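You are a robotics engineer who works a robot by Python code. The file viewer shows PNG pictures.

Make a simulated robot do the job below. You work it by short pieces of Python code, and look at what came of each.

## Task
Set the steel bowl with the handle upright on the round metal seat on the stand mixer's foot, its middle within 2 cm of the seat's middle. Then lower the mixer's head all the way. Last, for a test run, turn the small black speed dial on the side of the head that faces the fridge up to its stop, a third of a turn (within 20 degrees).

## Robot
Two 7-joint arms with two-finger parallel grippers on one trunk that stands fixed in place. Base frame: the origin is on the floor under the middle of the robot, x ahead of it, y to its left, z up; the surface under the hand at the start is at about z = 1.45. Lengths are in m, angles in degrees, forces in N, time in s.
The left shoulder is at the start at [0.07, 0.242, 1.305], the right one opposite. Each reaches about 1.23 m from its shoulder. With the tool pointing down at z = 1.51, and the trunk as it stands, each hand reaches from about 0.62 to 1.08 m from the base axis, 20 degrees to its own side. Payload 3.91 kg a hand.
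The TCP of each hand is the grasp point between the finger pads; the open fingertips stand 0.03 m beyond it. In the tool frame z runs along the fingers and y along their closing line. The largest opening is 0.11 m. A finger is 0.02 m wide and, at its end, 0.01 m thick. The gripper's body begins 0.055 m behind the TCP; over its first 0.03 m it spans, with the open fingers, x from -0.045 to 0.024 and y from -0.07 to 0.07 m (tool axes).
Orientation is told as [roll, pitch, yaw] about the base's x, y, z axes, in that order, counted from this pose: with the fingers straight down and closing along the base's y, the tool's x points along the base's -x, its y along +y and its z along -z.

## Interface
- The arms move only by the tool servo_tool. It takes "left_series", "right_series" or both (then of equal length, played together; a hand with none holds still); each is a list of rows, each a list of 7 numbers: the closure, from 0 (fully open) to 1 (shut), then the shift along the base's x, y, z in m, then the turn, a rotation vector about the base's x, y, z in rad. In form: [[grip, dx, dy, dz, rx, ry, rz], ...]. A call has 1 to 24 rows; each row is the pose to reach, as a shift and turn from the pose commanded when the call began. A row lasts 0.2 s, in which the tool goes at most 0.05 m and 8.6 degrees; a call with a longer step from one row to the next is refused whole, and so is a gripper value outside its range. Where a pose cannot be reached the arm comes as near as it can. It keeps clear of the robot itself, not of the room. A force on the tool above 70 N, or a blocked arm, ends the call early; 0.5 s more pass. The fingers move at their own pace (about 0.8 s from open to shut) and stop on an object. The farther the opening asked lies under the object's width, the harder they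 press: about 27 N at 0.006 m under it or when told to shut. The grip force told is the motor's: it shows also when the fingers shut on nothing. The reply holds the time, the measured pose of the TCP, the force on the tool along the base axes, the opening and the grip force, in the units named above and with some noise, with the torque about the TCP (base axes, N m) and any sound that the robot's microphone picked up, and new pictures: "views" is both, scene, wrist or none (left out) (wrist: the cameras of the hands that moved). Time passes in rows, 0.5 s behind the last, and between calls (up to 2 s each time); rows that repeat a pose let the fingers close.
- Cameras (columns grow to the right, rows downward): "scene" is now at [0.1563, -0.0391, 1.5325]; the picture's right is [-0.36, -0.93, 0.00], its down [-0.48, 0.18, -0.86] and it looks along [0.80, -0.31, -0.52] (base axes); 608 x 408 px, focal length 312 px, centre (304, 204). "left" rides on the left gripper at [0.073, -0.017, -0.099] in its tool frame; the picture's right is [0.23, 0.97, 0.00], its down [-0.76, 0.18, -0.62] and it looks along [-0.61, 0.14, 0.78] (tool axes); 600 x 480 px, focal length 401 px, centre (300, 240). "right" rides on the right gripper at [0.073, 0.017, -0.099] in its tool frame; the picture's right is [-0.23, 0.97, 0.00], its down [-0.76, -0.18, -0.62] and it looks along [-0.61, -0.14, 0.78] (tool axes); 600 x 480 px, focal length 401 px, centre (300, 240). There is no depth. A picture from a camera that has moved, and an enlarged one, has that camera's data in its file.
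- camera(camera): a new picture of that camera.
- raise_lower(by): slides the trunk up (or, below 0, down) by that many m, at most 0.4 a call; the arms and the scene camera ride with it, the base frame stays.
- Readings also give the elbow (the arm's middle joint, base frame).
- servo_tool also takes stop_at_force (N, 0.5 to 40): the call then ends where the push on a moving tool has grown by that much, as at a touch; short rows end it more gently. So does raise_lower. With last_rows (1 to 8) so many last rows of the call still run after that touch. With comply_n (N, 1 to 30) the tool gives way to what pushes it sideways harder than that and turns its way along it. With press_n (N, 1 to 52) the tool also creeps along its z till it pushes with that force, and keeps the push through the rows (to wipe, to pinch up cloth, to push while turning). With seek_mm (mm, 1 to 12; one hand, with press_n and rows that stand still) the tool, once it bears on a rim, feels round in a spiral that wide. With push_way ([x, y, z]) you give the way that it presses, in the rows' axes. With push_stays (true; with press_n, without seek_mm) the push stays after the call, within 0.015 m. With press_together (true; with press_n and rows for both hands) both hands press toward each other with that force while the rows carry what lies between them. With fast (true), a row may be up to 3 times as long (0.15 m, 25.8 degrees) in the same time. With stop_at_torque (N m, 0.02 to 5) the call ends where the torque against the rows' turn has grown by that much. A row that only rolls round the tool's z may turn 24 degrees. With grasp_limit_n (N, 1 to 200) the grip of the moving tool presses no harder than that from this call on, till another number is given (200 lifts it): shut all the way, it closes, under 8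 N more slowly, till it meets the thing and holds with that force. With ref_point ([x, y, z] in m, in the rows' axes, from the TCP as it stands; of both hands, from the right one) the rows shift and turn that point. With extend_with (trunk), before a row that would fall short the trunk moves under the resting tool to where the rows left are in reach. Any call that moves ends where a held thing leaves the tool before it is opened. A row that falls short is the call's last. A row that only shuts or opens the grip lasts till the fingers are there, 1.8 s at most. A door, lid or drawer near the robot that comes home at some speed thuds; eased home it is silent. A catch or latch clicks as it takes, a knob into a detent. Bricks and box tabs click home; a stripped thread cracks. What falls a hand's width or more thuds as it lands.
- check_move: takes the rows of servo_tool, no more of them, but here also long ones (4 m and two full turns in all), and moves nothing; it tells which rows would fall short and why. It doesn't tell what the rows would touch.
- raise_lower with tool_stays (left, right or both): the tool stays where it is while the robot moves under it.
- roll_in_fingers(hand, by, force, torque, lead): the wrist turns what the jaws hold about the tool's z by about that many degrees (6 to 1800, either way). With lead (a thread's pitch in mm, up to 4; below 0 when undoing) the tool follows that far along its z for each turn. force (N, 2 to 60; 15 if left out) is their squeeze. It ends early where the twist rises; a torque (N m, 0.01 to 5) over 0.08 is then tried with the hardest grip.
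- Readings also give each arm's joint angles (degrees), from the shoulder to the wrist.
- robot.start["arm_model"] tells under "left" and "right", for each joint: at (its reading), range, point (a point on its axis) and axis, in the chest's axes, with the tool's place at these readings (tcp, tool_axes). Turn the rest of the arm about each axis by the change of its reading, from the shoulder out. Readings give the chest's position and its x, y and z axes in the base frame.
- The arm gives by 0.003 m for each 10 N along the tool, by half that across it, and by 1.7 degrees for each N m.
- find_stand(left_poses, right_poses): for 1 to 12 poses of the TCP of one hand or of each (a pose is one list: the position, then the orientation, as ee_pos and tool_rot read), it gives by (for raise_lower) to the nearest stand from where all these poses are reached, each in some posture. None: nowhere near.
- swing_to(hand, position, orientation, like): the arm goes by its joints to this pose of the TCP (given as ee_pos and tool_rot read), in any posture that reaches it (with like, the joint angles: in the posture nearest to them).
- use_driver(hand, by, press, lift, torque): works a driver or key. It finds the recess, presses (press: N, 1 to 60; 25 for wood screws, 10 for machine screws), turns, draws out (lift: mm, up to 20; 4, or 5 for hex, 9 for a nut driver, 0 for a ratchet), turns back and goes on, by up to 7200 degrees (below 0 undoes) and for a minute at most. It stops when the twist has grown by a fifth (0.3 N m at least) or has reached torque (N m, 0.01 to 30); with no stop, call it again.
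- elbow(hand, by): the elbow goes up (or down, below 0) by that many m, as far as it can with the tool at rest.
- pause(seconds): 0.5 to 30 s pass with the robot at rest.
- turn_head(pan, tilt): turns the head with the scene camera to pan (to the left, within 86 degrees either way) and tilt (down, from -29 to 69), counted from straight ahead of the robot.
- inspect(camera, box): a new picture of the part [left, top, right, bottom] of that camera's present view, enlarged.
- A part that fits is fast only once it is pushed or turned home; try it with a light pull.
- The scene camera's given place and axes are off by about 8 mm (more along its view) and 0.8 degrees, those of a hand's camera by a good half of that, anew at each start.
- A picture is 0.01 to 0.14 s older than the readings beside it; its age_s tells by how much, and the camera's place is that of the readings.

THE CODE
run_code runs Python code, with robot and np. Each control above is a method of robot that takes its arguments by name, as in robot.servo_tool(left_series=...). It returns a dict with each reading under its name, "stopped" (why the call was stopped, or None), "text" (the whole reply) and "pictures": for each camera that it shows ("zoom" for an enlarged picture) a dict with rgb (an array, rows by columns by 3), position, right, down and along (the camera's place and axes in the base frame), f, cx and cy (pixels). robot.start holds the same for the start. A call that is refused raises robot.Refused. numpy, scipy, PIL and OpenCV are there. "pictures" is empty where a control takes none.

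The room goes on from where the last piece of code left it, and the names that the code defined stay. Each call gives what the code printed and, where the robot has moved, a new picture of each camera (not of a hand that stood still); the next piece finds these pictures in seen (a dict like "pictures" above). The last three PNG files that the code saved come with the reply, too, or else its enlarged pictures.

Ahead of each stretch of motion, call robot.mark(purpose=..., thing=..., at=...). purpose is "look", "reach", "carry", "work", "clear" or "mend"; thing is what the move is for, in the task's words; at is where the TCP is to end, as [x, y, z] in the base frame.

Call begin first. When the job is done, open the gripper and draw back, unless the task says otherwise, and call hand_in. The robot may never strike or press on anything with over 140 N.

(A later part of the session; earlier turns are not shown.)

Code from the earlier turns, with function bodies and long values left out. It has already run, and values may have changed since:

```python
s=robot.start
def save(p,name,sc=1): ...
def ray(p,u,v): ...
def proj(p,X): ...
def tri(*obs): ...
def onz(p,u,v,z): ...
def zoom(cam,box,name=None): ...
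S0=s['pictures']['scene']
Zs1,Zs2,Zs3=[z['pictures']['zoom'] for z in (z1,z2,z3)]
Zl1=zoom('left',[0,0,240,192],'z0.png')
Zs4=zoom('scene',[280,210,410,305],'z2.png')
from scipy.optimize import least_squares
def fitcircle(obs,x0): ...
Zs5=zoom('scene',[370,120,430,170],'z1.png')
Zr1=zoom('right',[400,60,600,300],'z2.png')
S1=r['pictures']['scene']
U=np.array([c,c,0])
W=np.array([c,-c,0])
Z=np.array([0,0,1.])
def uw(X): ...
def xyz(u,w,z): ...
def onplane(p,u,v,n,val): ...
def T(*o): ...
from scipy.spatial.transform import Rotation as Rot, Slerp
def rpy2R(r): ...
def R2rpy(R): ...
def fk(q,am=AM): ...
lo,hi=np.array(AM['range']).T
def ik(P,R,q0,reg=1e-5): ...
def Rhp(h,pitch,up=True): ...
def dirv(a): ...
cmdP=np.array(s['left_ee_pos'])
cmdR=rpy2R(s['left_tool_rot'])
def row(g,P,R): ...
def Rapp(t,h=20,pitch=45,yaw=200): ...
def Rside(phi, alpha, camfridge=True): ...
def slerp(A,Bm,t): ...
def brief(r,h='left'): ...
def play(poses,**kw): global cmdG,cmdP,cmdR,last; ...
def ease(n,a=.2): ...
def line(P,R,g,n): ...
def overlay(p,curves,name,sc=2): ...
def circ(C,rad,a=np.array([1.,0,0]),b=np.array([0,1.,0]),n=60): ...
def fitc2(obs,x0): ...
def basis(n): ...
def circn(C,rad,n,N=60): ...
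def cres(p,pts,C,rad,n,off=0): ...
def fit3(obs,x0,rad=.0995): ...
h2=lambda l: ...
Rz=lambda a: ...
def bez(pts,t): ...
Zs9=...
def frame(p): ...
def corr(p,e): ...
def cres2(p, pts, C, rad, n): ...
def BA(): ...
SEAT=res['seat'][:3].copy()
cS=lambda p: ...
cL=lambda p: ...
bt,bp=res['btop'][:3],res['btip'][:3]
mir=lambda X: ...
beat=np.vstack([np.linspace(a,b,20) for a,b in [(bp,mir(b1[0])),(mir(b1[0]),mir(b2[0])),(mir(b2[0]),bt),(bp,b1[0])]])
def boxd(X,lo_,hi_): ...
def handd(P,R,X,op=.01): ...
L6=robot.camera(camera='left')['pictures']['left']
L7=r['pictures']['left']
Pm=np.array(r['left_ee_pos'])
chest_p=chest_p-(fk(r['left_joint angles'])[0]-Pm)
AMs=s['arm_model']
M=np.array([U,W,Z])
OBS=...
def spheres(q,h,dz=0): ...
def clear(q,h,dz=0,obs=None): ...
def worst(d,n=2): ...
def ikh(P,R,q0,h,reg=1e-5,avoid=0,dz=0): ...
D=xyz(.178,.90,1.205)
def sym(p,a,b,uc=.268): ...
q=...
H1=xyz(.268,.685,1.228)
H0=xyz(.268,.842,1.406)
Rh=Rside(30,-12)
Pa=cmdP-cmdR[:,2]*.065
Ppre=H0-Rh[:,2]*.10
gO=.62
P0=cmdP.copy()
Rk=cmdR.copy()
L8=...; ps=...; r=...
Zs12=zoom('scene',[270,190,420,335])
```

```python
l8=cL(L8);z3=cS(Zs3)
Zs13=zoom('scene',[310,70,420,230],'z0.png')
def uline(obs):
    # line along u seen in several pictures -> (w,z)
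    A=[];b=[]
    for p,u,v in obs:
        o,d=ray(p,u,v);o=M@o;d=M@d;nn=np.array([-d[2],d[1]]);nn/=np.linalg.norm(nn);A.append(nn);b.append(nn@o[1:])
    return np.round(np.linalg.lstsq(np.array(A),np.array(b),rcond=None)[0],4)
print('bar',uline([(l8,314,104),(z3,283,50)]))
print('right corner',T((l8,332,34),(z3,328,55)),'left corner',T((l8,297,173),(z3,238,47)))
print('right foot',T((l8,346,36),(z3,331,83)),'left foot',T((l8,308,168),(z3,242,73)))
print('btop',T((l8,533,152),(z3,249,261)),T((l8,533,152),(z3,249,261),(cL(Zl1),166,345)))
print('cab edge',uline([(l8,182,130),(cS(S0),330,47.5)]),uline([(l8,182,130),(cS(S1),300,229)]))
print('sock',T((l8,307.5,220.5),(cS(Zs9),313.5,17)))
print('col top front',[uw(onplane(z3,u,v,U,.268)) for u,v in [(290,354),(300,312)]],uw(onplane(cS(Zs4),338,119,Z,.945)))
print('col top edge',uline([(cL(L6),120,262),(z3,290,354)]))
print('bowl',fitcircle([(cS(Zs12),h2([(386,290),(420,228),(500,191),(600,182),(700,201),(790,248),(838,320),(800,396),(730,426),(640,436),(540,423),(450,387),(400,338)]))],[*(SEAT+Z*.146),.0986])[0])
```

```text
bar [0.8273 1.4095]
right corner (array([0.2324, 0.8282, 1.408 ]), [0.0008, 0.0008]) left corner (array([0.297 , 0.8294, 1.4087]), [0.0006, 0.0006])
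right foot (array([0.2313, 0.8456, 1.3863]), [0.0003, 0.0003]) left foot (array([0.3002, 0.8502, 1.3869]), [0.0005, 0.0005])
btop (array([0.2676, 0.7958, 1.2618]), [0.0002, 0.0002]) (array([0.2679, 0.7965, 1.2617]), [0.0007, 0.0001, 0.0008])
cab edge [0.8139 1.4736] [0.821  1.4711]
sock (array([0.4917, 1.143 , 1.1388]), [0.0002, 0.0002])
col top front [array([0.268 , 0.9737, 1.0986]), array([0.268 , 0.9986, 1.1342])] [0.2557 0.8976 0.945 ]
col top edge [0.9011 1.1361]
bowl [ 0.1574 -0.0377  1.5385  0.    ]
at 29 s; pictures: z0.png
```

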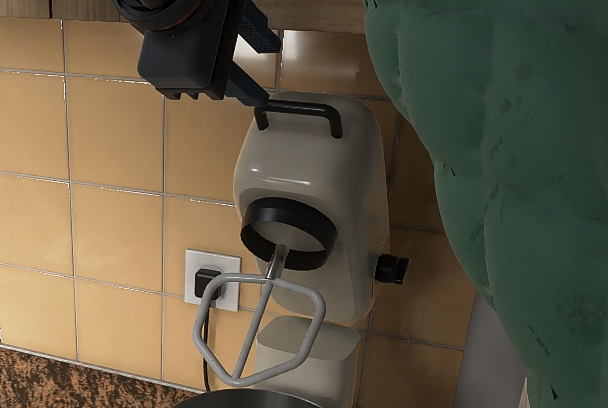

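```python
H0=xyz(.266,.828,1.409)
Rh=Rside(27,-10)
Pm=np.array(r['left_ee_pos']);off=cmdP-Pm;print(off)
ps=line(H0-Rh[:,2]*.019+off*.5,Rh,.77,7)
r=play(ps,views='wrist');L9=r['pictures']['left']
overlay(cL(L9),[np.linspace(H0-U*.034,H0+U*.034,9)],'z0.png')
if not r['stopped'] and np.linalg.norm(r['left_ft_force'])<3:
    r=play([(1,cmdP,cmdR)],views='both',grasp_limit_n=15)
```

```text
[ 0.00109104  0.00032135 -0.00149262]
stop None | pos [0.7636, -0.3855, 1.4161] uw [0.2674, 0.8125, 1.4161] rot [-63.0, 3.9, 36.1] 
 F [0.4, 0.5, -0.4] T [-0.01, 0.02, 0.01] w 0.0269 ff 0.1 
 q [123.9, 3.1, -106.7, 90.7, -109.3, 25.6, -24.4] elbow uw [0.5388, 0.2025, 1.5983] chest [0.013, -0.0044, 1.304]
stop None | pos [0.7638, -0.3856, 1.4163] uw [0.2674, 0.8127, 1.4163] rot [-63.4, 3.8, 35.9] 
 F [-1.4, -0.2, 3.3] T [0.11, -0.18, -0.04] w 0.0113 ff 13.6 
 q [123.7, 3.2, -106.6, 90.7, -109.8, 25.5, -24.3] elbow uw [0.54, 0.2034, 1.5968] chest [0.0127, -0.0051, 1.3043]
at 32 s; pictures: scene, left, z0.png
```

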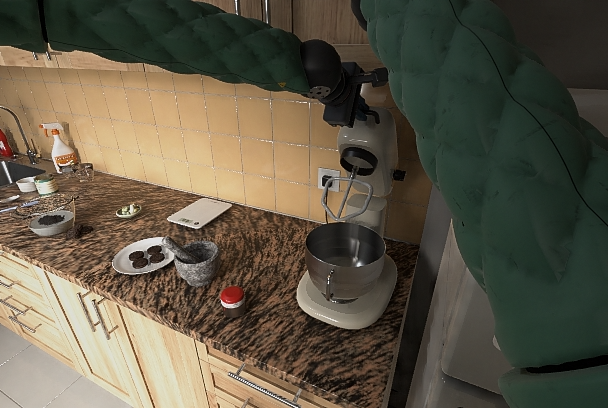

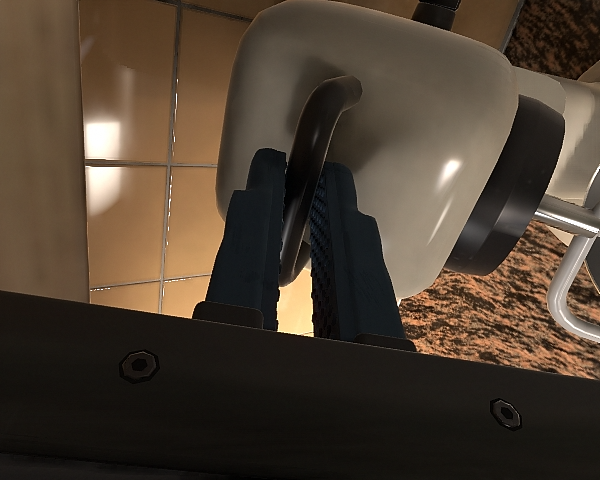

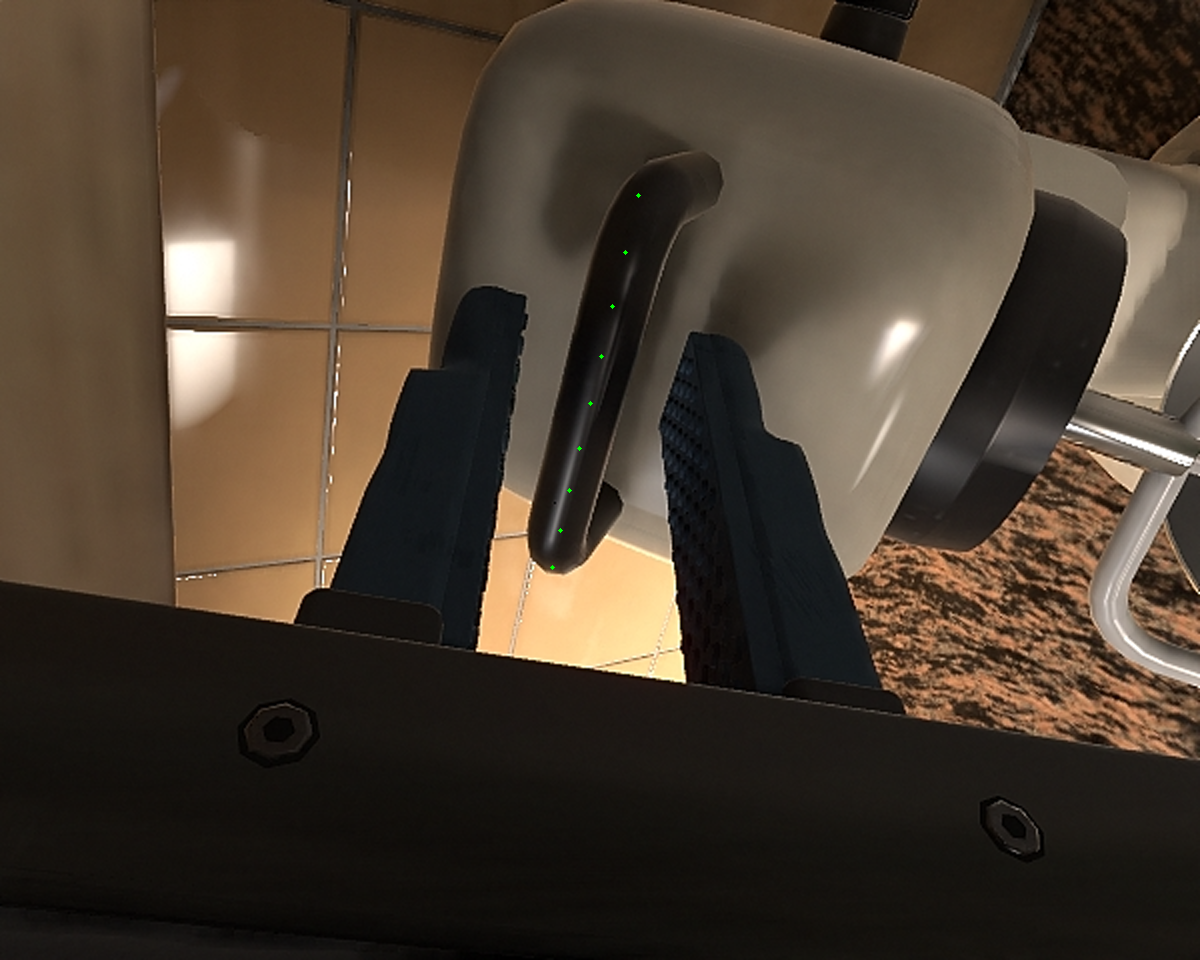

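```python
L10=r['pictures']['left'];Pm0=np.array(r['left_ee_pos']);Rm0=rpy2R(r['left_tool_rot'])
Zs14=zoom('scene',[300,95,430,265])
Ru=lambda a:Rot.from_rotvec(U*np.radians(a)).as_matrix()
sg=1 if (Ru(10)@(-W))[2]<0 else -1
Rd=lambda a:Ru(sg*a)   # lowers the nose by a
HG=xyz(.266,.97,1.152);Pc0=cmdP.copy();Rc0=cmdR.copy();bar_t=Rm0.T@(H0-Pm0);Hc=Pc0+Rc0@bar_t
def headpose(a,HG):
    R=Rd(a*.42)@Rc0;return (1,HG+(Hc-H0)+Rd(a)@(H0-HG)-R@bar_t,R)
robot.mark(purpose='work',thing="mixer's head",at=headpose(49,HG)[1].tolist())
r=play([headpose(a,HG) for a in np.linspace(0,22,12)[1:]],views='both',stop_at_force=25);print(r['text'][-300:])
L11=robot.camera(camera='left')['pictures']['left']
mv=lambda X,a,HG:HG+(np.atleast_2d(X)-HG)@Rd(a).T
overlay(cL(L11),[mv(np.linspace(H0-U*.034,H0+U*.034,9),22,HG),mv(beat,22,HG)],'z0.png')
Zs15=zoom('scene',[300,95,430,265]);overlay(cS(Zs15),[mv(np.linspace(H0-U*.034,H0+U*.034,9),22,HG),mv(beat[::5],22,HG)],'z1.png')
```

```text
stop None | pos [0.7056, -0.3199, 1.3436] uw [0.2727, 0.7251, 1.3436] rot [-72.3, 2.0, 35.9] 
 F [4.9, 4.9, 0.7] T [0.14, -0.31, 0.22] w 0.0107 ff 13.0 
 q [110.0, 12.5, -98.8, 108.5, -147.4, 37.9, -4.2] elbow uw [0.6353, 0.1787, 1.484] chest [0.0127, -0.0025, 1.3049]
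]
right_elbow: [0.517, -0.292, 1.6096]
left joints allow a turn about the tool's z of: [200.0, -220.0]
trunk travel left (down, up): [-0.75, 0.19]
chest position: [0.0127, -0.0025, 1.3049]
chest axes: [[0.9999, 0.0, -0.0104], [0.0, 1.0, 0.002], [0.0104, -0.002, 0.9999]]
head pan, tilt: [-20.1, 26.1]
at 37 s; pictures: scene, left, z0.png, z1.png
```

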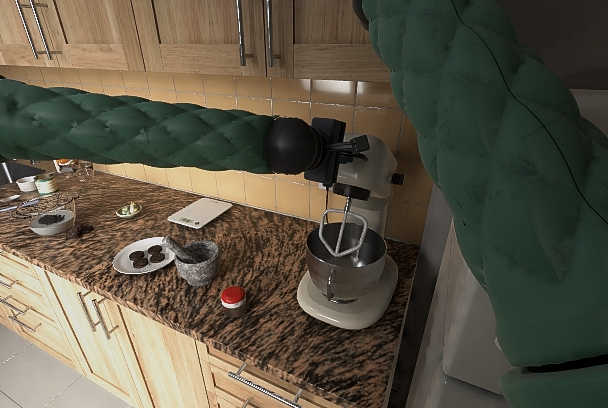

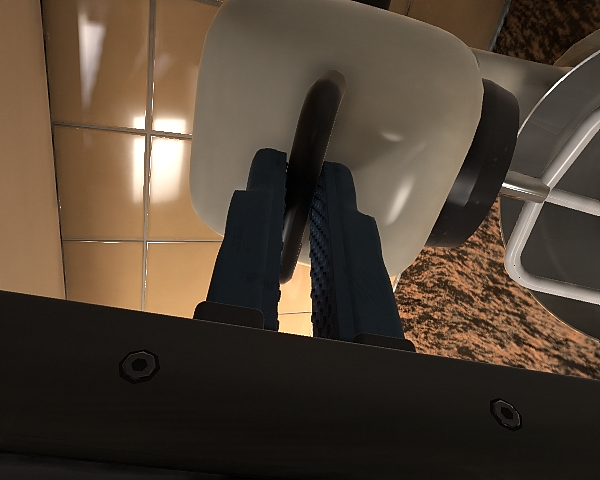

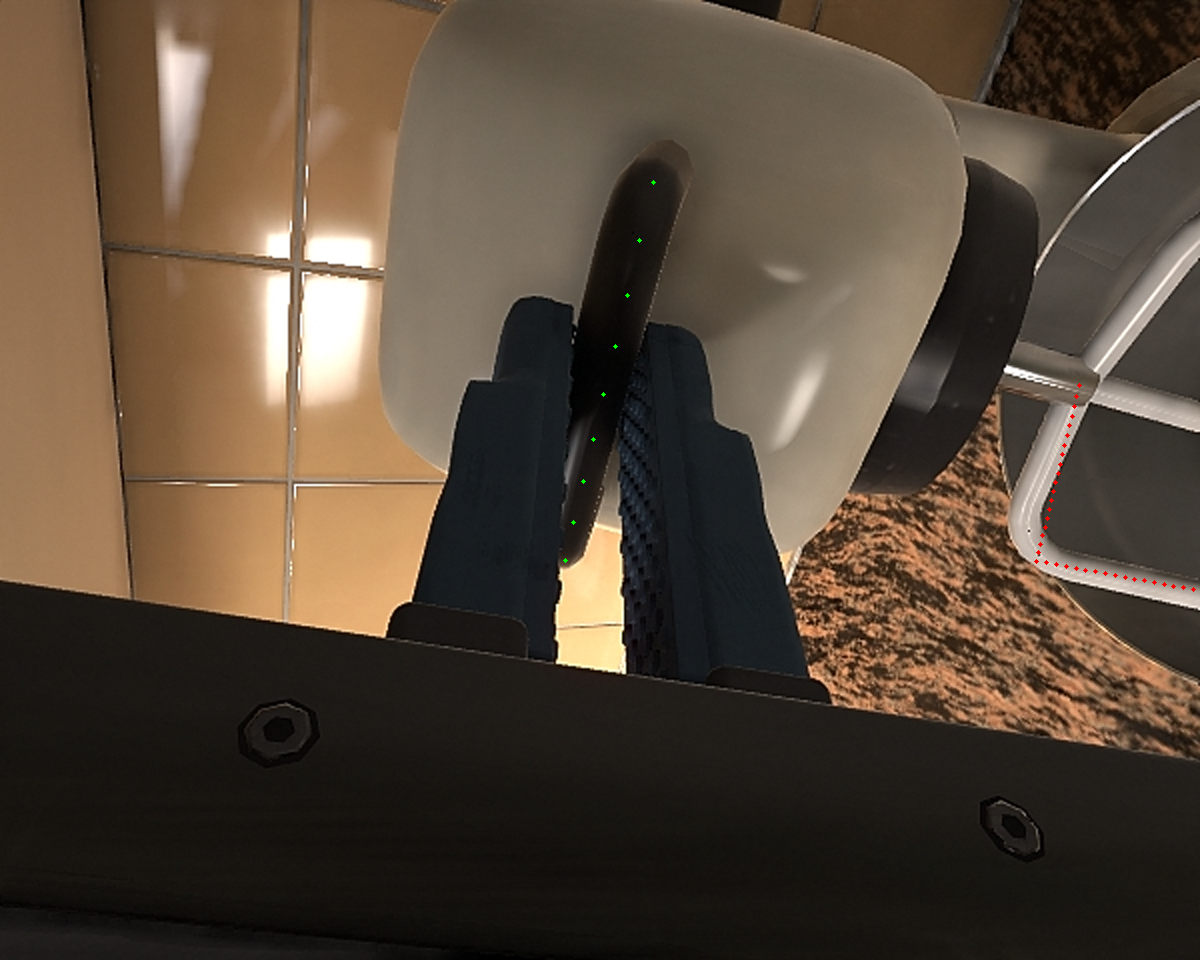

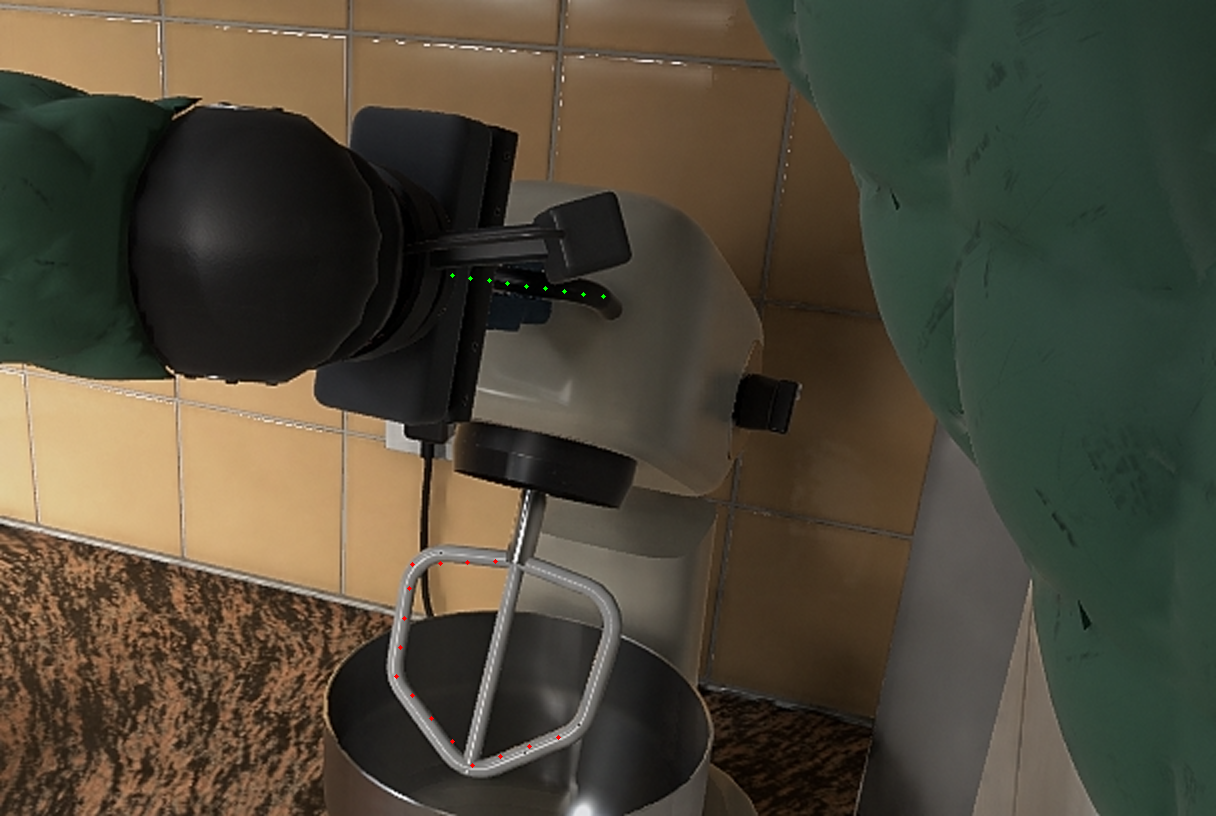

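```python
l11=cL(L11);z15=cS(Zs15);l9=cL(L9)
Pm1=np.array(r['left_ee_pos']);Rm1=rpy2R(r['left_tool_rot'])
O={'btop':([(l8,533,152),(z3,249,261),(cL(Zl1),166,345),(l9,599,228)],[(l11,547,194),(z15,258.5,281.5)]),
   'btip':([(z3,209,385),(cL(Zl1),318,229)],[(z15,235,385)]),
   'rc':([(l8,332,34),(z3,328,55),(l9,324,97)],[(l11,326,92),(z15,302,149)]),
   'lc':([(l8,297,173),(z3,238,47),(l9,278,273)],[])}
def f(x):
    Um=Rz(x[3])@U;Hh=xyz(.26,x[0],x[1]);Rr=Rot.from_rotvec(Um*sg*np.radians(x[2])).as_matrix();out=[]
    for i,(k,(a,b)) in enumerate(O.items()):
        X=x[4+3*i:7+3*i]
        for p,u,v in a: out+=list((proj(p,X)-[u,v])/p['f']*np.linalg.norm(X-p['position']))
        Y=Hh+Rr@(X-Hh)
        for p,u,v in b: out+=list((proj(p,Y)-[u,v])/p['f']*np.linalg.norm(Y-p['position']))
    out+=list(Hh+Rr@(H0-Hh)-(Pm1+Rm1@bar_t))
    return out
rr=least_squares(f,[.97,1.152,22,0,*bt,*bp,*(H0-U*.033),*(H0+U*.033)]);print(np.round(rr.x[:4],4),np.abs(rr.fun).max(),np.sqrt(np.diag(np.linalg.inv(rr.jac.T@rr.jac)))[:4]*.001)
Um=Rz(rr.x[3])@U
for i,k in enumerate(O):
    X=rr.x[4+3*i:7+3*i];Hh=xyz(.26,*rr.x[:2]);print(k,uw(X),uw(Hh+Rot.from_rotvec(Um*sg*np.radians(48)).as_matrix()@(X-Hh)))
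# foot edges for yaw
for pts in ([(140,140),(230,45)],):print([uw(onz(cL(Zl1),u,v,.945)) for u,v in pts])
print('dial',T((l9,436,6),(z3,402,251)),T((l9,431,25),(z3,379,249)))
```

```text
[ 0.9752  1.1432 21.1919 -1.3116] 0.0028510383434441344 [0.00415942 0.00377967 0.4392827  0.41783286]
btop [0.2672 0.7954 1.2622] [0.2678 0.7665 1.0891]
btip [0.271  0.7196 1.1911] [0.2699 0.7686 0.9851]
rc [0.2315 0.8286 1.4074] [0.2349 0.6806 1.2116]
lc [0.297  0.83   1.4083] [0.3004 0.6813 1.2121]
[array([0.1653, 0.9153, 0.945 ]), array([0.1579, 0.8052, 0.945 ])]
dial (array([0.1798, 0.988 , 1.216 ]), [0.0015, 0.0015]) (array([0.1964, 0.9826, 1.2181]), [0.0021, 0.0021])
at 37 s; pictures: none, as the robot has not moved
```

```python
Um=Rz(-1.8)@U;Wm=Rz(-1.8)@W;HG=xyz(.266,.9755,1.1435)
Rd=lambda a:Rot.from_rotvec(Um*sg*np.radians(a)).as_matrix()
Pc1=cmdP.copy();Rc1=cmdR.copy();H1=Pm1+Rm1@bar_t;Hc1=Pc1+Rc1@bar_t
def headpose(a):
    R=Rd(a*.2)@Rc1;return (1,HG+(Hc1-H1)+Rd(a)@(H1-HG)-R@bar_t+U*.003*min(1,a/8),R)
angs=list(np.linspace(0,24,13)[1:])+[25,26,27,28,29,30,31]
ps=[headpose(a) for a in angs]
t=robot.check_move(left_series=[row(*p) for p in ps])['text'];print(t)
if 'short' not in t:
    r=play(ps,views='both',stop_at_force=16);print(r['text'][-500:]);print([k for k in r])
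    L12=robot.camera(camera='left')['pictures']['left']
    Pm2=np.array(r['left_ee_pos']);Rm2=rpy2R(r['left_tool_rot']);H2=Pm2+Rm2@bar_t
    an=lambda X:np.degrees(np.arctan2((X-HG)[2],-(X-HG)@Wm));print(uw(H2),an(H0)-an(H2))
    Zs16=zoom('scene',[300,135,430,305]);save(Zs16,'z0.png',2)
```

```text
every row is in reach
stop stopped in row 19 (left hand): the force on the tool changed by as much as was asked; the commanded pose now lies on the row's line, as far along as the tool got | pos [0.6614, -0.2731, 1.2023] uw [0.2746, 0.6608, 1.2023] rot [-79.1, 1.7, 35.6] 
 F [2.2, 0.9, 2.2] T [-0.06, -0.03, -0.09] w 0.0107 ff 14.0 
 q [65.7, 16.4, -73.7, 118.7, -165.1, 50.2, -33.6] elbow uw [0.6477, 0.1372, 1.0975] chest [0.0124, -0.0022, 1.3041]
58.2, 115.1, 80.8]
right_elbow: [0.5179, -0.2905, 1.6086]
left joints allow a turn about the tool's z of: [140.0, -120.0]
trunk travel left (down, up): [-0.75, 0.19]
chest position: [0.0124, -0.0022, 1.3041]
chest axes: [[1.0, 0.0001, -0.0098], [-0.0001, 1.0, 0.0024], [0.0098, -0.0024, 0.9999]]
head pan, tilt: [-20.1, 26.1]
heard: click
stopped in row 19 (left hand): the force on the tool changed by as much as was asked; the commanded pose now lies on the row's line, as far along as the tool got
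['stopped', 'text', 'time', 'left_ee_pos', 'left_tool_rot', 'left_ft_force', 'left_ft_torque', 'left_grip_width', 'left_finger_force', 'left_joint angles', 'left_elbow', 'right_ee_pos', 'right_tool_rot', 'right_ft_force', 'right_ft_torque', 'right_grip_width', 'right_finger_force', 'right_joint angles', 'right_elbow', "left joints allow a turn about the tool's z of", 'trunk travel left (down, up)', 'chest position', 'chest axes', 'head pan, tilt', 'heard', 'stopped in row 19 (left hand)', 'pictures']
[0.2732 0.6775 1.1994] 50.328744239994435
at 45 s; pictures: scene, left, z0.png
```

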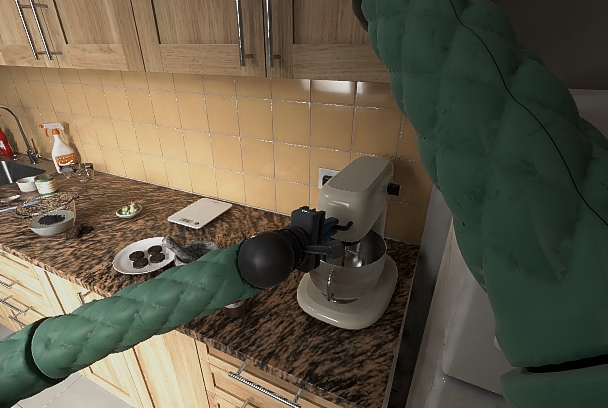

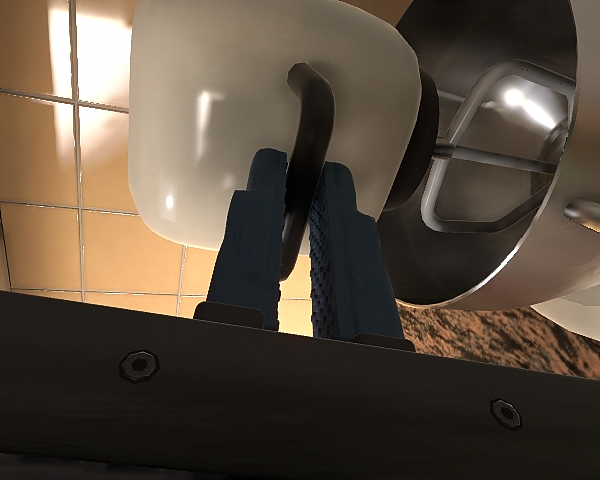

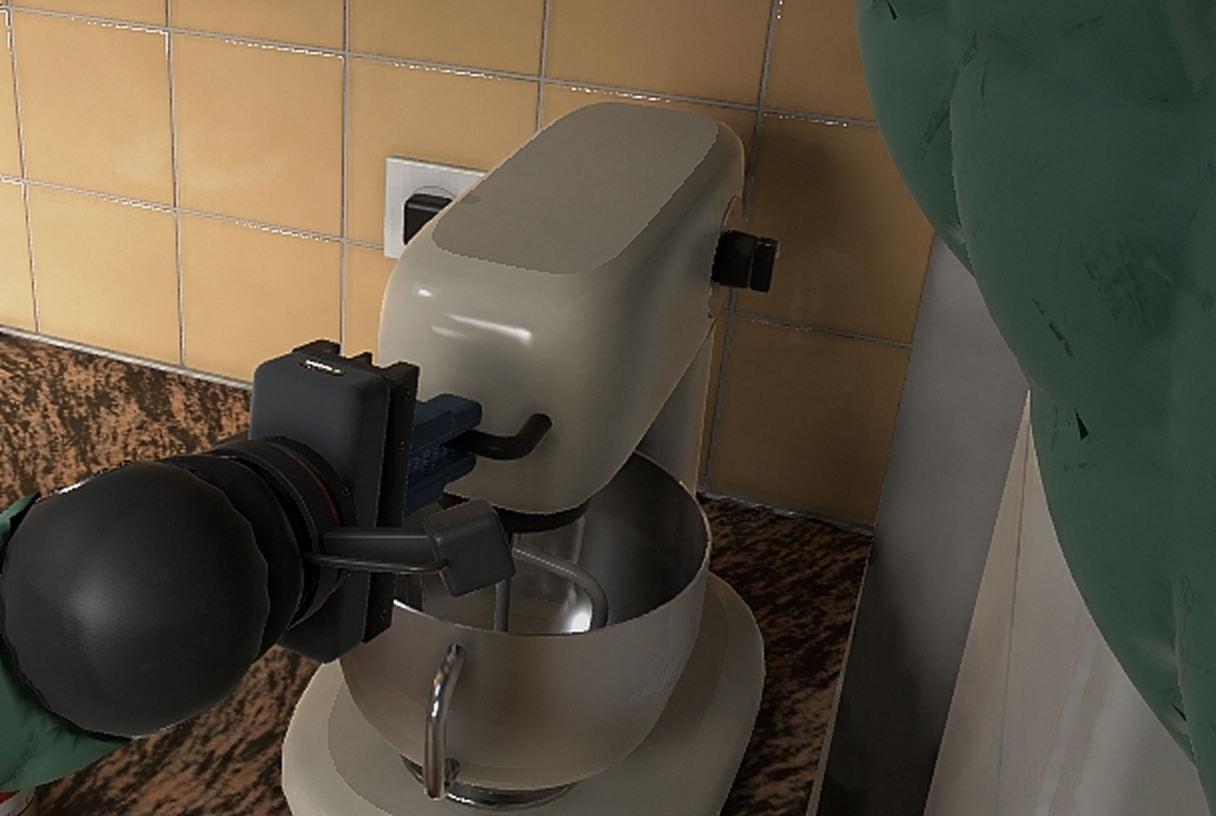

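```python
cmdG=1.0
l12=cL(L12)
a=onplane(l12,450,151,U,.268);b=onplane(l12,553,168,U,.268);print(uw(a),uw(b),np.degrees(np.arctan2((b-a)@W,-(b-a)[2])))
Zd1=zoom('scene',[369,173,419,207]);
def gam(p,g=.5): return (255*(p['rgb']/255.)**g).astype(np.uint8)
save(gam(Zd1),'z0.png',2);save(gam(Zs5),'z1.png',2)
im=gam(Zr1)[270:380,260:390];save(im,'z2.png',8)
for X in (xyz(.1798,.988,1.216),xyz(.1964,.9826,1.2181)):
    Y=HG+Rd(50)@(X-HG);print(uw(Y),proj(cS(Zd1),Y)*2)
```

```text
[0.268  0.7664 1.0831] [0.268  0.7706 0.9968] 2.7464025209711256
[0.1817 0.9271 1.2017] [662.30923923 371.14615533]
[0.1983 0.9222 1.1986] [498.35431499 387.69684223]
at 45 s; pictures: z0.png, z1.png, z2.png
```

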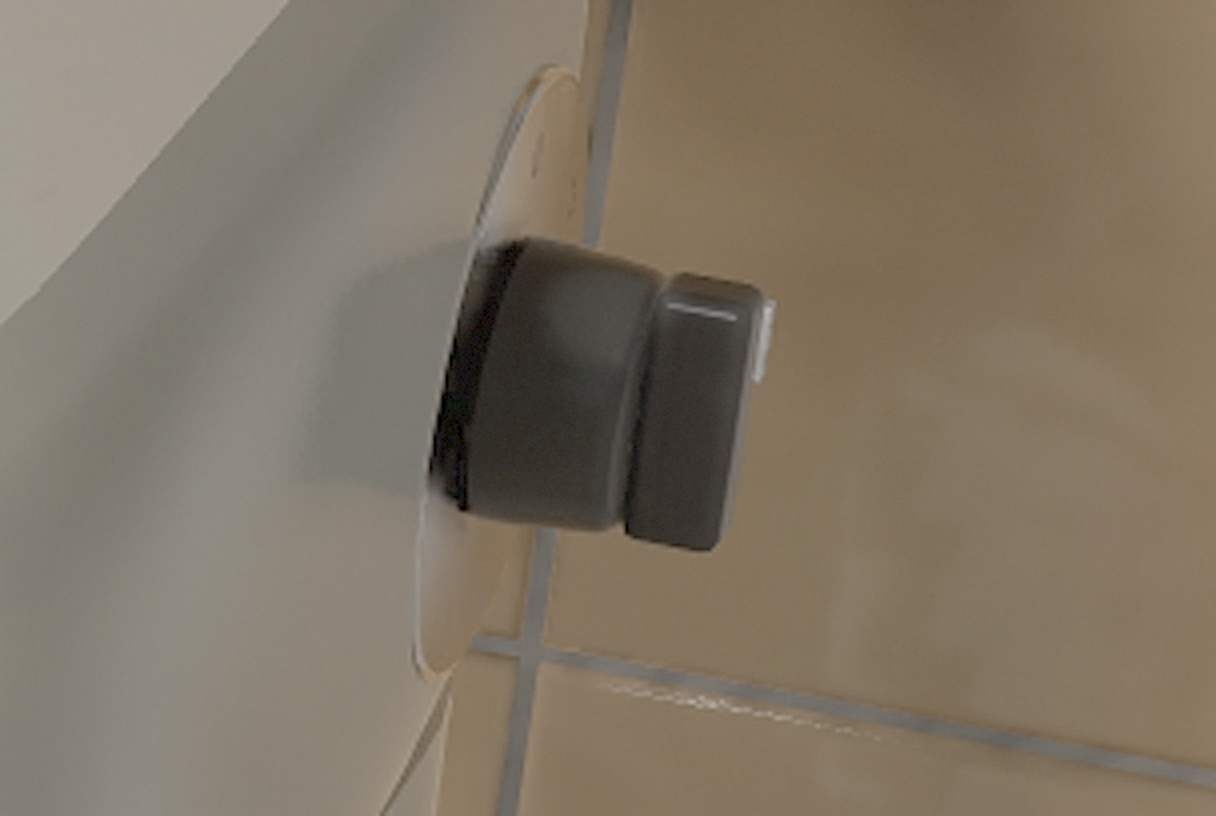

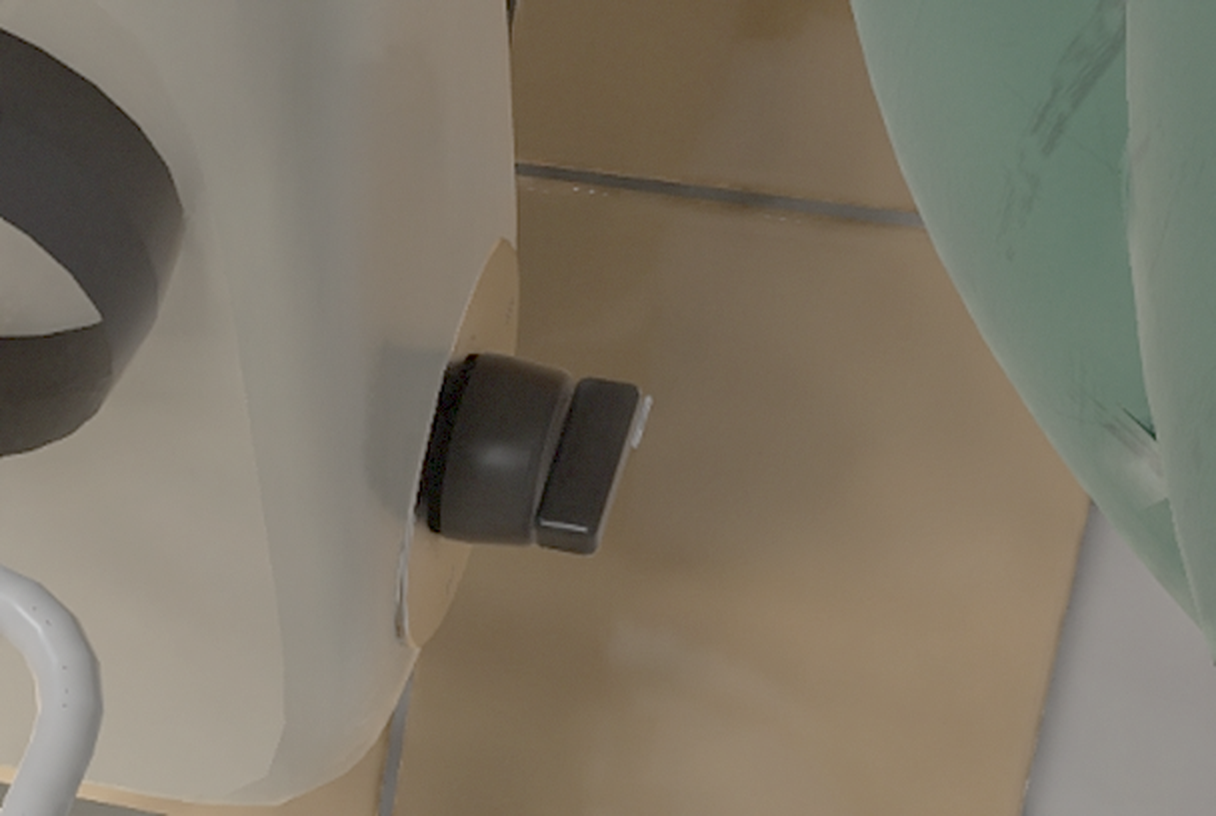

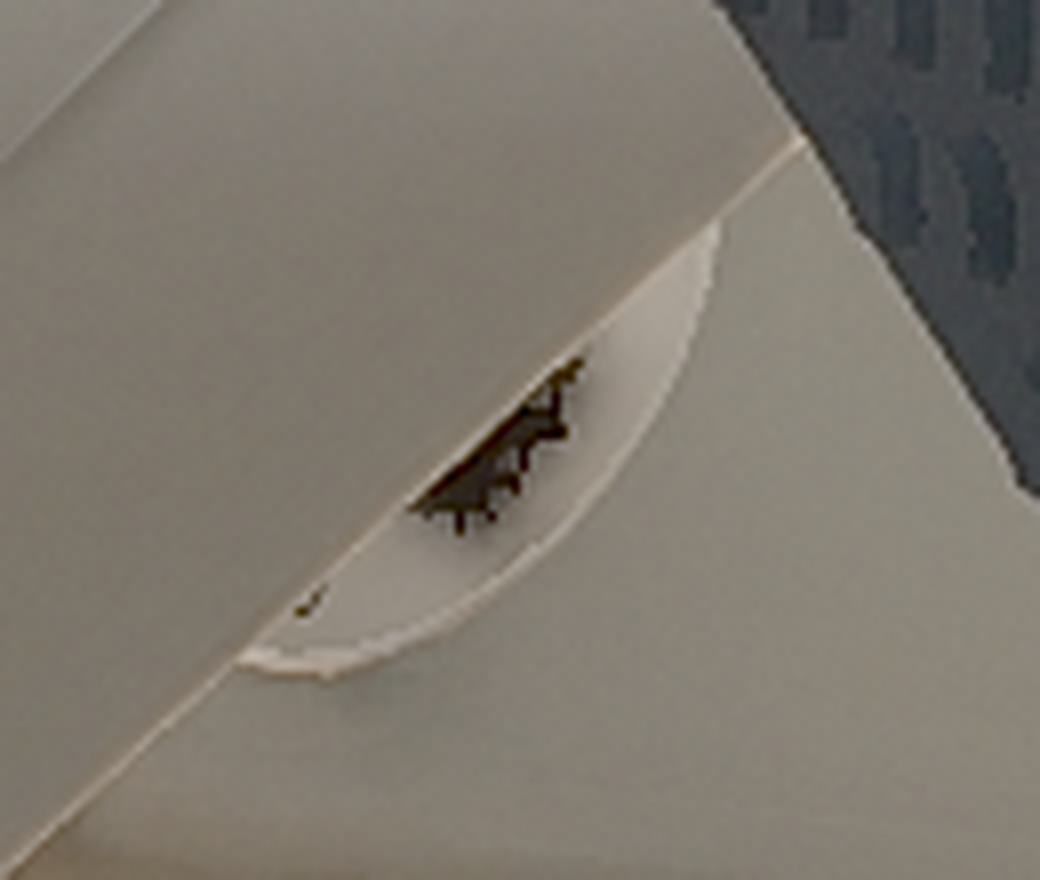

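```python
def Rs(phi,al): return Rz(-1.8)@Rside(phi,al)
D=xyz(.183,.925,1.199)
OBS['head']=([.204,.705,1.135],[.338,1.02,1.262]);OBS['hh']=([.23,.67,1.19],[.31,.72,1.21])
def spheres(q,h,dz=0):
    P,R,pts=fk(q,AMs[h]);S=[]
    for t in np.linspace(.2,1,8):S.append([*(pts[1]+(pts[3]-pts[1])*t),.062])
    for t in np.linspace(0,.9,12):S.append([*(pts[3]+(pts[5]-pts[3])*t),.052-.012*t])
    S.append([*pts[5],.053])
    for y,rad in [([0,0,-.125],.04),([.08,-.019 if h=='left' else .019,-.108],.021),([0,.035,-.078],.028),([0,-.035,-.078],.028),([-.045,0,-.058],.0)]:S.append([*(P+R@y),rad])
    S=np.array(S);S[:,:3]=S[:,:3]@M.T;S[:,2]+=dz;return S
for al in (22,25):
 for dz in (0,-.09):
  print(al,dz);q=np.array([100,-20,-98,70,-120,77,-30.])
  for phi in (75,70,65,60,30,10,0,-5,-10,-15):
    R=Rs(phi,al);q,e,er=ikh(D-R[:,2]*.018,R,q,'left',dz=dz);print(' ',phi,np.round(q),round(e,3),round(er,1),uw(fk(q)[2][3]+Z*dz),worst(clear(q,'left',dz),3))
```

```text
22 0
  75 [  98.  -23.  -90.   57. -109.   84.  -54.] 0.027 7.3 [0.3925 0.4009 1.3656] [('head', 0.008, 23), ('cab', 0.03, 20), ('fridge', 0.04, 22)]
  70 [  98.  -23.  -90.   58. -112.   83.  -51.] 0.02 5.3 [0.3928 0.4012 1.3626] [('head', 0.012, 23), ('fridge', 0.035, 22), ('cab', 0.036, 20)]
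  65 [  98.  -23.  -90.   59. -115.   82.  -49.] 0.013 3.4 [0.3931 0.4016 1.3587] [('head', 0.014, 25), ('fridge', 0.031, 22), ('cab', 0.042, 20)]
  60 [  97.  -23.  -90.   60. -119.   80.  -45.] 0.006 1.5 [0.3936 0.402  1.354 ] [('head', 0.012, 25), ('fridge', 0.026, 22), ('cab', 0.049, 20)]
  30 [  97.  -18.  -97.   74. -144.   68.  -16.] 0.0 0.0 [0.4415 0.3843 1.3511] [('head', 0.005, 25), ('fridge', 0.023, 22), ('hh', 0.063, 17)]
  10 [  99.  -18. -106.   78. -164.   67.   10.] 0.0 0.0 [0.4422 0.382  1.3668] [('head', 0.005, 25), ('fridge', 0.023, 22), ('hh', 0.029, 17)]
  0 [ 110.  -23. -120.   78. -164.   67.   34.] 0.001 0.9 [0.3846 0.3865 1.4446] [('head', 0.005, 25), ('fridge', 0.024, 22), ('hh', 0.036, 18)]
  -5 [ 110.  -23. -121.   79. -164.   68.   36.] 0.007 4.8 [0.384  0.3859 1.4473] [('head', 0.003, 25), ('fridge', 0.026, 22), ('hh', 0.036, 18)]
  -10 [ 111.  -23. -121.   79. -164.   70.   39.] 0.013 8.6 [0.3836 0.3853 1.4496] [('head', 0.001, 25), ('fridge', 0.029, 22), ('hh', 0.037, 18)]
  -15 [ 111.  -23. -121.   80. -164.   71.   41.] 0.02 12.4 [0.3832 0.3848 1.4515] [('head', 0.0, 25), ('fridge', 0.031, 22), ('hh', 0.037, 18)]
22 -0.09
  75 [ 106.  -23.  -90.   55. -101.   85.  -56.] 0.03 8.0 [0.3822 0.3908 1.3422] [('head', 0.006, 23), ('cab', 0.033, 20), ('fridge', 0.041, 22)]
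  70 [ 106.  -23.  -90.   56. -104.   83.  -54.] 0.022 6.0 [0.3826 0.3911 1.3404] [('head', 0.011, 23), ('fridge', 0.036, 22), ('cab', 0.038, 20)]
  65 [ 106.  -23.  -90.   57. -107.   81.  -51.] 0.015 4.0 [0.3831 0.3916 1.3379] [('head', 0.013, 25), ('fridge', 0.032, 22), ('cab', 0.044, 20)]
  60 [ 105.  -23.  -90.   58. -110.   80.  -48.] 0.008 2.1 [0.3837 0.3923 1.3347] [('head', 0.011, 25), ('fridge', 0.027, 22), ('cab', 0.051, 20)]
  30 [ 102.  -17.  -93.   73. -139.   70.  -20.] 0.0 0.0 [0.4384 0.3777 1.3105] [('head', 0.005, 25), ('fridge', 0.023, 22), ('hh', 0.053, 17)]
  10 [ 100.  -16.  -97.   79. -161.   68.    1.] 0.0 0.0 [0.455  0.3738 1.2922] [('head', 0.005, 25), ('hh', 0.014, 17), ('fridge', 0.023, 22)]
  0 [ 111.  -19. -111.   79. -164.   67.   24.] 0.0 0.0 [0.4157 0.3708 1.3695] [('head', 0.005, 25), ('hh', 0.019, 17), ('fridge', 0.023, 22)]
  -5 [ 116.  -22. -118.   79. -164.   67.   36.] 0.0 0.0 [0.3782 0.3706 1.4053] [('head', 0.005, 25), ('fridge', 0.023, 22), ('hh', 0.024, 17)]
  -10 [ 117.  -23. -120.   79. -164.   69.   40.] 0.004 2.9 [0.3683 0.3705 1.4127] [('head', 0.004, 25), ('fridge', 0.025, 22), ('hh', 0.026, 17)]
  -15 [ 118.  -23. -120.   80. -164.   71.   43.] 0.011 6.6 [0.3679 0.3701 1.4139] [('head', 0.003, 25), ('hh', 0.027, 17), ('fridge', 0.027, 22)]
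25 0
  75 [  98.  -23.  -90.   58. -112.   85.  -53.] 0.03 8.2 [0.3927 0.4011 1.3634] [('head', 0.009, 23), ('cab', 0.035, 20), ('fridge', 0.038, 22)]
  70 [  98.  -23.  -90.   59. -115.   84.  -51.] 0.023 6.2 [0.393  0.4015 1.3602] [('head', 0.013, 23), ('fridge', 0.033, 22), ('cab', 0.04, 20)]
  65 [  97.  -23.  -90.   60. -118.   83.  -48.] 0.016 4.3 [0.3934 0.4018 1.3562] [('head', 0.014, 25), ('fridge', 0.029, 22), ('cab', 0.047, 20)]
  60 [  97.  -23.  -90.   61. -122.   82.  -44.] 0.01 2.6 [0.3938 0.4022 1.3512] [('head', 0.012, 25), ('fridge', 0.024, 22), ('cab', 0.054, 20)]
  30 [  93.  -18.  -94.   73. -149.   73.  -18.] 0.0 0.0 [0.436  0.3889 1.323 ] [('head', 0.01, 25), ('fridge', 0.018, 22), ('hh', 0.057, 17)]
  10 [  98.  -18. -105.   77. -164.   70.    9.] 0.0 0.0 [0.4353 0.3861 1.3581] [('head', 0.01, 25), ('fridge', 0.019, 22), ('hh', 0.03, 17)]
  0 [ 108.  -23. -118.   77. -164.   70.   31.] 0.001 0.6 [0.3875 0.3902 1.4279] [('head', 0.009, 25), ('fridge', 0.019, 22), ('hh', 0.035, 17)]
  -5 [ 109.  -23. -119.   78. -164.   71.   34.] 0.007 4.3 [0.3864 0.3889 1.4342] [('head', 0.006, 25), ('fridge', 0.023, 22), ('hh', 0.036, 17)]
  -10 [ 109.  -23. -120.   79. -164.   72.   37.] 0.014 7.9 [0.3856 0.3879 1.4387] [('head', 0.004, 25), ('fridge', 0.026, 22), ('hh', 0.037, 17)]
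  -15 [ 110.  -23. -120.   79. -164.   73.   40.] 0.02 11.6 [0.385  0.3871 1.4421] [('head', 0.001, 25), ('fridge', 0.03, 22), ('hh', 0.038, 17)]
25 -0.09
  75 [ 106.  -23.  -90.   56. -104.   86.  -56.] 0.032 8.8 [0.3825 0.391  1.341 ] [('head', 0.008, 23), ('cab', 0.038, 20), ('fridge', 0.038, 22)]
  70 [ 106.  -23.  -90.   57. -106.   84.  -53.] 0.025 6.8 [0.3829 0.3914 1.339 ] [('head', 0.012, 23), ('fridge', 0.034, 22), ('cab', 0.043, 20)]
  65 [ 106.  -23.  -90.   58. -109.   83.  -50.] 0.018 4.9 [0.3834 0.392  1.3363] [('head', 0.013, 25), ('fridge', 0.03, 22), ('cab', 0.049, 20)]
  60 [ 105.  -23.  -90.   59. -113.   81.  -46.] 0.011 3.0 [0.3841 0.3926 1.3328] [('head', 0.011, 25), ('fridge', 0.025, 22), ('cab', 0.056, 20)]
  30 [ 102.  -18.  -93.   72. -139.   72.  -19.] 0.0 0.0 [0.4286 0.3815 1.3118] [('head', 0.01, 25), ('fridge', 0.018, 22), ('hh', 0.056, 17)]
  10 [ 102.  -17.  -99.   78. -160.   70.    3.] 0.0 0.0 [0.4415 0.3773 1.3062] [('head', 0.01, 25), ('fridge', 0.019, 22), ('hh', 0.02, 17)]
  0 [ 109.  -19. -109.   78. -164.   70.   21.] 0.0 0.0 [0.4154 0.376  1.3536] [('head', 0.01, 25), ('fridge', 0.019, 22), ('hh', 0.02, 17)]
  -5 [ 113.  -22. -116.   78. -164.   70.   32.] 0.0 0.0 [0.3851 0.3759 1.386 ] [('head', 0.01, 25), ('fridge', 0.019, 22), ('hh', 0.024, 17)]
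  -10 [ 115.  -23. -118.   78. -164.   72.   38.] 0.004 2.3 [0.3723 0.3752 1.3983] [('head', 0.008, 25), ('fridge', 0.021, 22), ('hh', 0.026, 17)]
  -15 [ 116.  -23. -119.   79. -164.   73.   41.] 0.011 5.8 [0.3712 0.374  1.4022] [('head', 0.005, 25), ('fridge', 0.024, 22), ('hh', 0.027, 17)]
at 45 s; pictures: none, as the robot has not moved
```

```python
def vline(obs):
    A=[];b=[]
    for p,u,v in obs:
        o,d=ray(p,u,v);o=M@o;d=M@d;nn=np.array([-d[1],d[0]]);nn/=np.linalg.norm(nn);A.append(nn);b.append(nn@o[:2])
    return np.round(np.linalg.lstsq(np.array(A),np.array(b),rcond=None)[0],4)
z16=cS(Zs16);zd=cS(Zd1)
print('fridge rear edge',vline([(cL(L6),24,228),(z16,507,230)]),vline([(cL(L7),20,232),(z16,480,340)]))
print('fridge front',[uw(onplane(cS(S0),u,v,W,.59)) for u,v in [(403,405),(420,366),(440,290)]])
for nme,(u,v) in dict(plate=(497,372),base=(497,380),end=(643,405),fin=(738,420),top=(550,65),bot=(432,680)).items(): print(nme,uw(onplane(zd,u/2,v/2,W,.925)))
def alpha(phi): return np.interp(phi,[0,30,66],[24,24,13])
def dpose(phi,back=0.,D_=None):
    R=Rs(phi,alpha(phi));f=Wm*np.cos(np.radians(phi))-Z*np.sin(np.radians(phi))
    return (D if D_ is None else D_)-R[:,2]*.018-f*back,R
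from scipy.interpolate import PchipInterpolator as Pch
K=np.array([[0,*uw(cmdP),11,-8],[.16,.272,.625,1.215,20,-8],[.42,.20,.635,1.26,36,0],[.62,.15,.70,1.275,38,8],[.8,.155,.77,1.26,32,14],[1,.163,.83,1.24,25,20]])
sp=Pch(K[:,0],K[:,1:])
ps=[]
for t in ease(18,.15):
    k=sp(min(t,1));ps.append((.55,xyz(*k[:3]),Rs(k[3],k[4])))
print(np.degrees(Rot.from_matrix(Rs(11,-8)@cmdR.T).magnitude()))
q=np.array(r['left_joint angles'])
more=[(.55,*dpose(12,.04)),(.55,*dpose(3))]+[(1,*dpose(p_)) for p_ in (30,50,60,66)]
for g,P,R in ps+more:
    q,e,er=ikh(P,R,q,'left');print(uw(P),np.round(q),round(e,3),uw(fk(q)[2][3]),worst(clear(q,'left'),3))
print(robot.check_move(left_series=[row(*p) for p in ps+more])['text'])
```

```text
fridge rear edge [0.0204 1.1123] [0.02   1.1084]
fridge front [array([0.0222, 0.59  , 0.7289]), array([0.014 , 0.59  , 0.8945]), array([0.0219, 0.59  , 1.1175])]
plate [0.1991 0.925  1.1991]
base [0.199  0.925  1.1982]
end [0.183  0.925  1.1982]
fin [0.1727 0.925  1.1984]
top [0.1979 0.925  1.236 ]
bot [0.2016 0.925  1.1603]
0.3109766133205598
[0.2746 0.6569 1.2029] [  66.   17.  -74.  119. -163.   51.  -34.] 0.0 [0.6582 0.1487 1.0939] [('hh', 0.064, 24), ('head', 0.088, 24), ('bowl', 0.102, 23)]
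[0.2743 0.6453 1.205 ] [  67.   17.  -74.  120. -161.   53.  -34.] 0.0 [0.6644 0.1454 1.103 ] [('hh', 0.075, 24), ('head', 0.098, 24), ('bowl', 0.115, 23)]
[0.2733 0.6302 1.2098] [  69.   18.  -74.  122. -156.   56.  -34.] 0.0 [0.6723 0.1433 1.1191] [('hh', 0.089, 24), ('head', 0.11, 24), ('bowl', 0.133, 23)]
[0.2713 0.625  1.2165] [  71.   18.  -74.  123. -151.   59.  -34.] 0.0 [0.6763 0.1493 1.1388] [('hh', 0.096, 25), ('head', 0.112, 24), ('bowl', 0.145, 23)]
[0.2595 0.626  1.2272] [  74.   16.  -74.  122. -146.   64.  -34.] 0.0 [0.6714 0.1702 1.1626] [('hh', 0.098, 25), ('head', 0.109, 24), ('bowl', 0.156, 23)]
[0.2387 0.6283 1.2405] [  77.   13.  -74.  121. -142.   70.  -33.] 0.0 [0.658  0.2009 1.1892] [('hh', 0.104, 23), ('head', 0.107, 24), ('fridge', 0.13, 22)]
[0.2155 0.6317 1.253 ] [  80.    9.  -74.  119. -139.   77.  -31.] 0.0 [0.6394 0.2319 1.2141] [('fridge', 0.101, 22), ('head', 0.106, 24), ('hh', 0.108, 23)]
[0.1959 0.6365 1.2615] [  82.    6.  -74.  118. -138.   81.  -29.] 0.0 [0.6216 0.2558 1.2312] [('fridge', 0.076, 22), ('head', 0.105, 24), ('fh', 0.106, 22)]
[0.1748 0.6531 1.2682] [  84.    2.  -75.  115. -138.   84.  -27.] 0.0 [0.5979 0.282  1.2466] [('fridge', 0.05, 22), ('fh', 0.082, 22), ('head', 0.099, 24)]
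[0.1563 0.6786 1.2734] [  85.   -2.  -76.  111. -139.   86.  -27.] 0.0 [0.5715 0.3067 1.261 ] [('fridge', 0.027, 22), ('fh', 0.071, 22), ('head', 0.09, 25)]
[0.15   0.7039 1.2749] [  86.   -4.  -77.  107. -140.   87.  -27.] 0.0 [0.5534 0.3216 1.2706] [('fridge', 0.016, 22), ('head', 0.074, 25), ('fh', 0.082, 22)]
[0.1513 0.7296 1.2709] [  87.   -6.  -78.  104. -142.   86.  -27.] 0.0 [0.5421 0.3301 1.2732] [('fridge', 0.014, 22), ('head', 0.057, 25), ('fh', 0.079, 20)]
[0.1536 0.756  1.2639] [  87.   -7.  -80.  100. -147.   84.  -26.] 0.0 [0.5318 0.3372 1.2718] [('fridge', 0.013, 22), ('head', 0.043, 25), ('fh', 0.08, 20)]
[0.1559 0.779  1.2575] [  87.   -8.  -81.   97. -150.   83.  -24.] 0.0 [0.5215 0.3439 1.2704] [('fridge', 0.012, 22), ('head', 0.035, 25), ('hh', 0.079, 23)]
[0.1583 0.7998 1.2512] [  87.  -10.  -82.   95. -153.   82.  -23.] 0.0 [0.5113 0.3502 1.2685] [('fridge', 0.011, 22), ('head', 0.028, 25), ('hh', 0.075, 23)]
[0.1608 0.8171 1.2452] [  86.  -11.  -84.   92. -156.   81.  -22.] 0.0 [0.5023 0.3555 1.266 ] [('fridge', 0.011, 22), ('head', 0.022, 25), ('hh', 0.072, 23)]
[0.1624 0.8269 1.2413] [  86.  -11.  -84.   91. -158.   80.  -21.] 0.0 [0.497  0.3584 1.2641] [('fridge', 0.012, 22), ('head', 0.019, 25), ('hh', 0.072, 23)]
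[0.163 0.83  1.24 ] [  86.  -11.  -84.   90. -159.   80.  -20.] 0.0 [0.4953 0.3594 1.2635] [('fridge', 0.012, 22), ('head', 0.018, 25), ('hh', 0.072, 23)]
[0.1774 0.8696 1.2107] [  97.  -14. -102.   85. -164.   73.    5.] 0.0 [0.47   0.3709 1.3525] [('head', 0.007, 25), ('fridge', 0.021, 22), ('hh', 0.045, 18)]
[0.1762 0.9084 1.1999] [ 106.  -22. -116.   78. -164.   68.   26.] 0.0 [0.4009 0.3881 1.4188] [('head', 0.008, 25), ('fridge', 0.02, 22), ('hh', 0.034, 17)]
[0.1761 0.9105 1.2072] [ 108.  -21. -109.   74. -134.   63.   -6.] 0.0 [0.4035 0.3828 1.4356] [('head', 0.008, 25), ('fridge', 0.02, 22), ('hh', 0.088, 17)]
[0.1778 0.9138 1.2121] [ 105.  -21. -101.   66. -113.   66.  -34.] 0.0 [0.4059 0.3875 1.4137] [('head', 0.003, 25), ('fridge', 0.029, 22), ('cab', 0.069, 20)]
[0.1787 0.9162 1.2141] [ 103.  -23.  -97.   59. -104.   71.  -46.] 0.0 [0.3919 0.3953 1.4001] [('head', 0.011, 25), ('fridge', 0.034, 22), ('cab', 0.04, 20)]
[0.1792 0.9177 1.215 ] [  98.  -23.  -90.   56. -106.   78.  -53.] 0.004 [0.3925 0.401  1.3651] [('head', 0.01, 23), ('cab', 0.029, 20), ('fridge', 0.04, 22)]
left hand would fall short: row 23, 24 (row 23: the arm would meet the robot's body; short by 0.002 m and 5.0 degrees; no clear posture reaches the last pose from here; it does with the tool turned by [-10.0, -11.0, -3.0] degrees about the base axes; with extend_with the robot looks for a place from which the rows are in reach)
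at 45 s; pictures: scene
```

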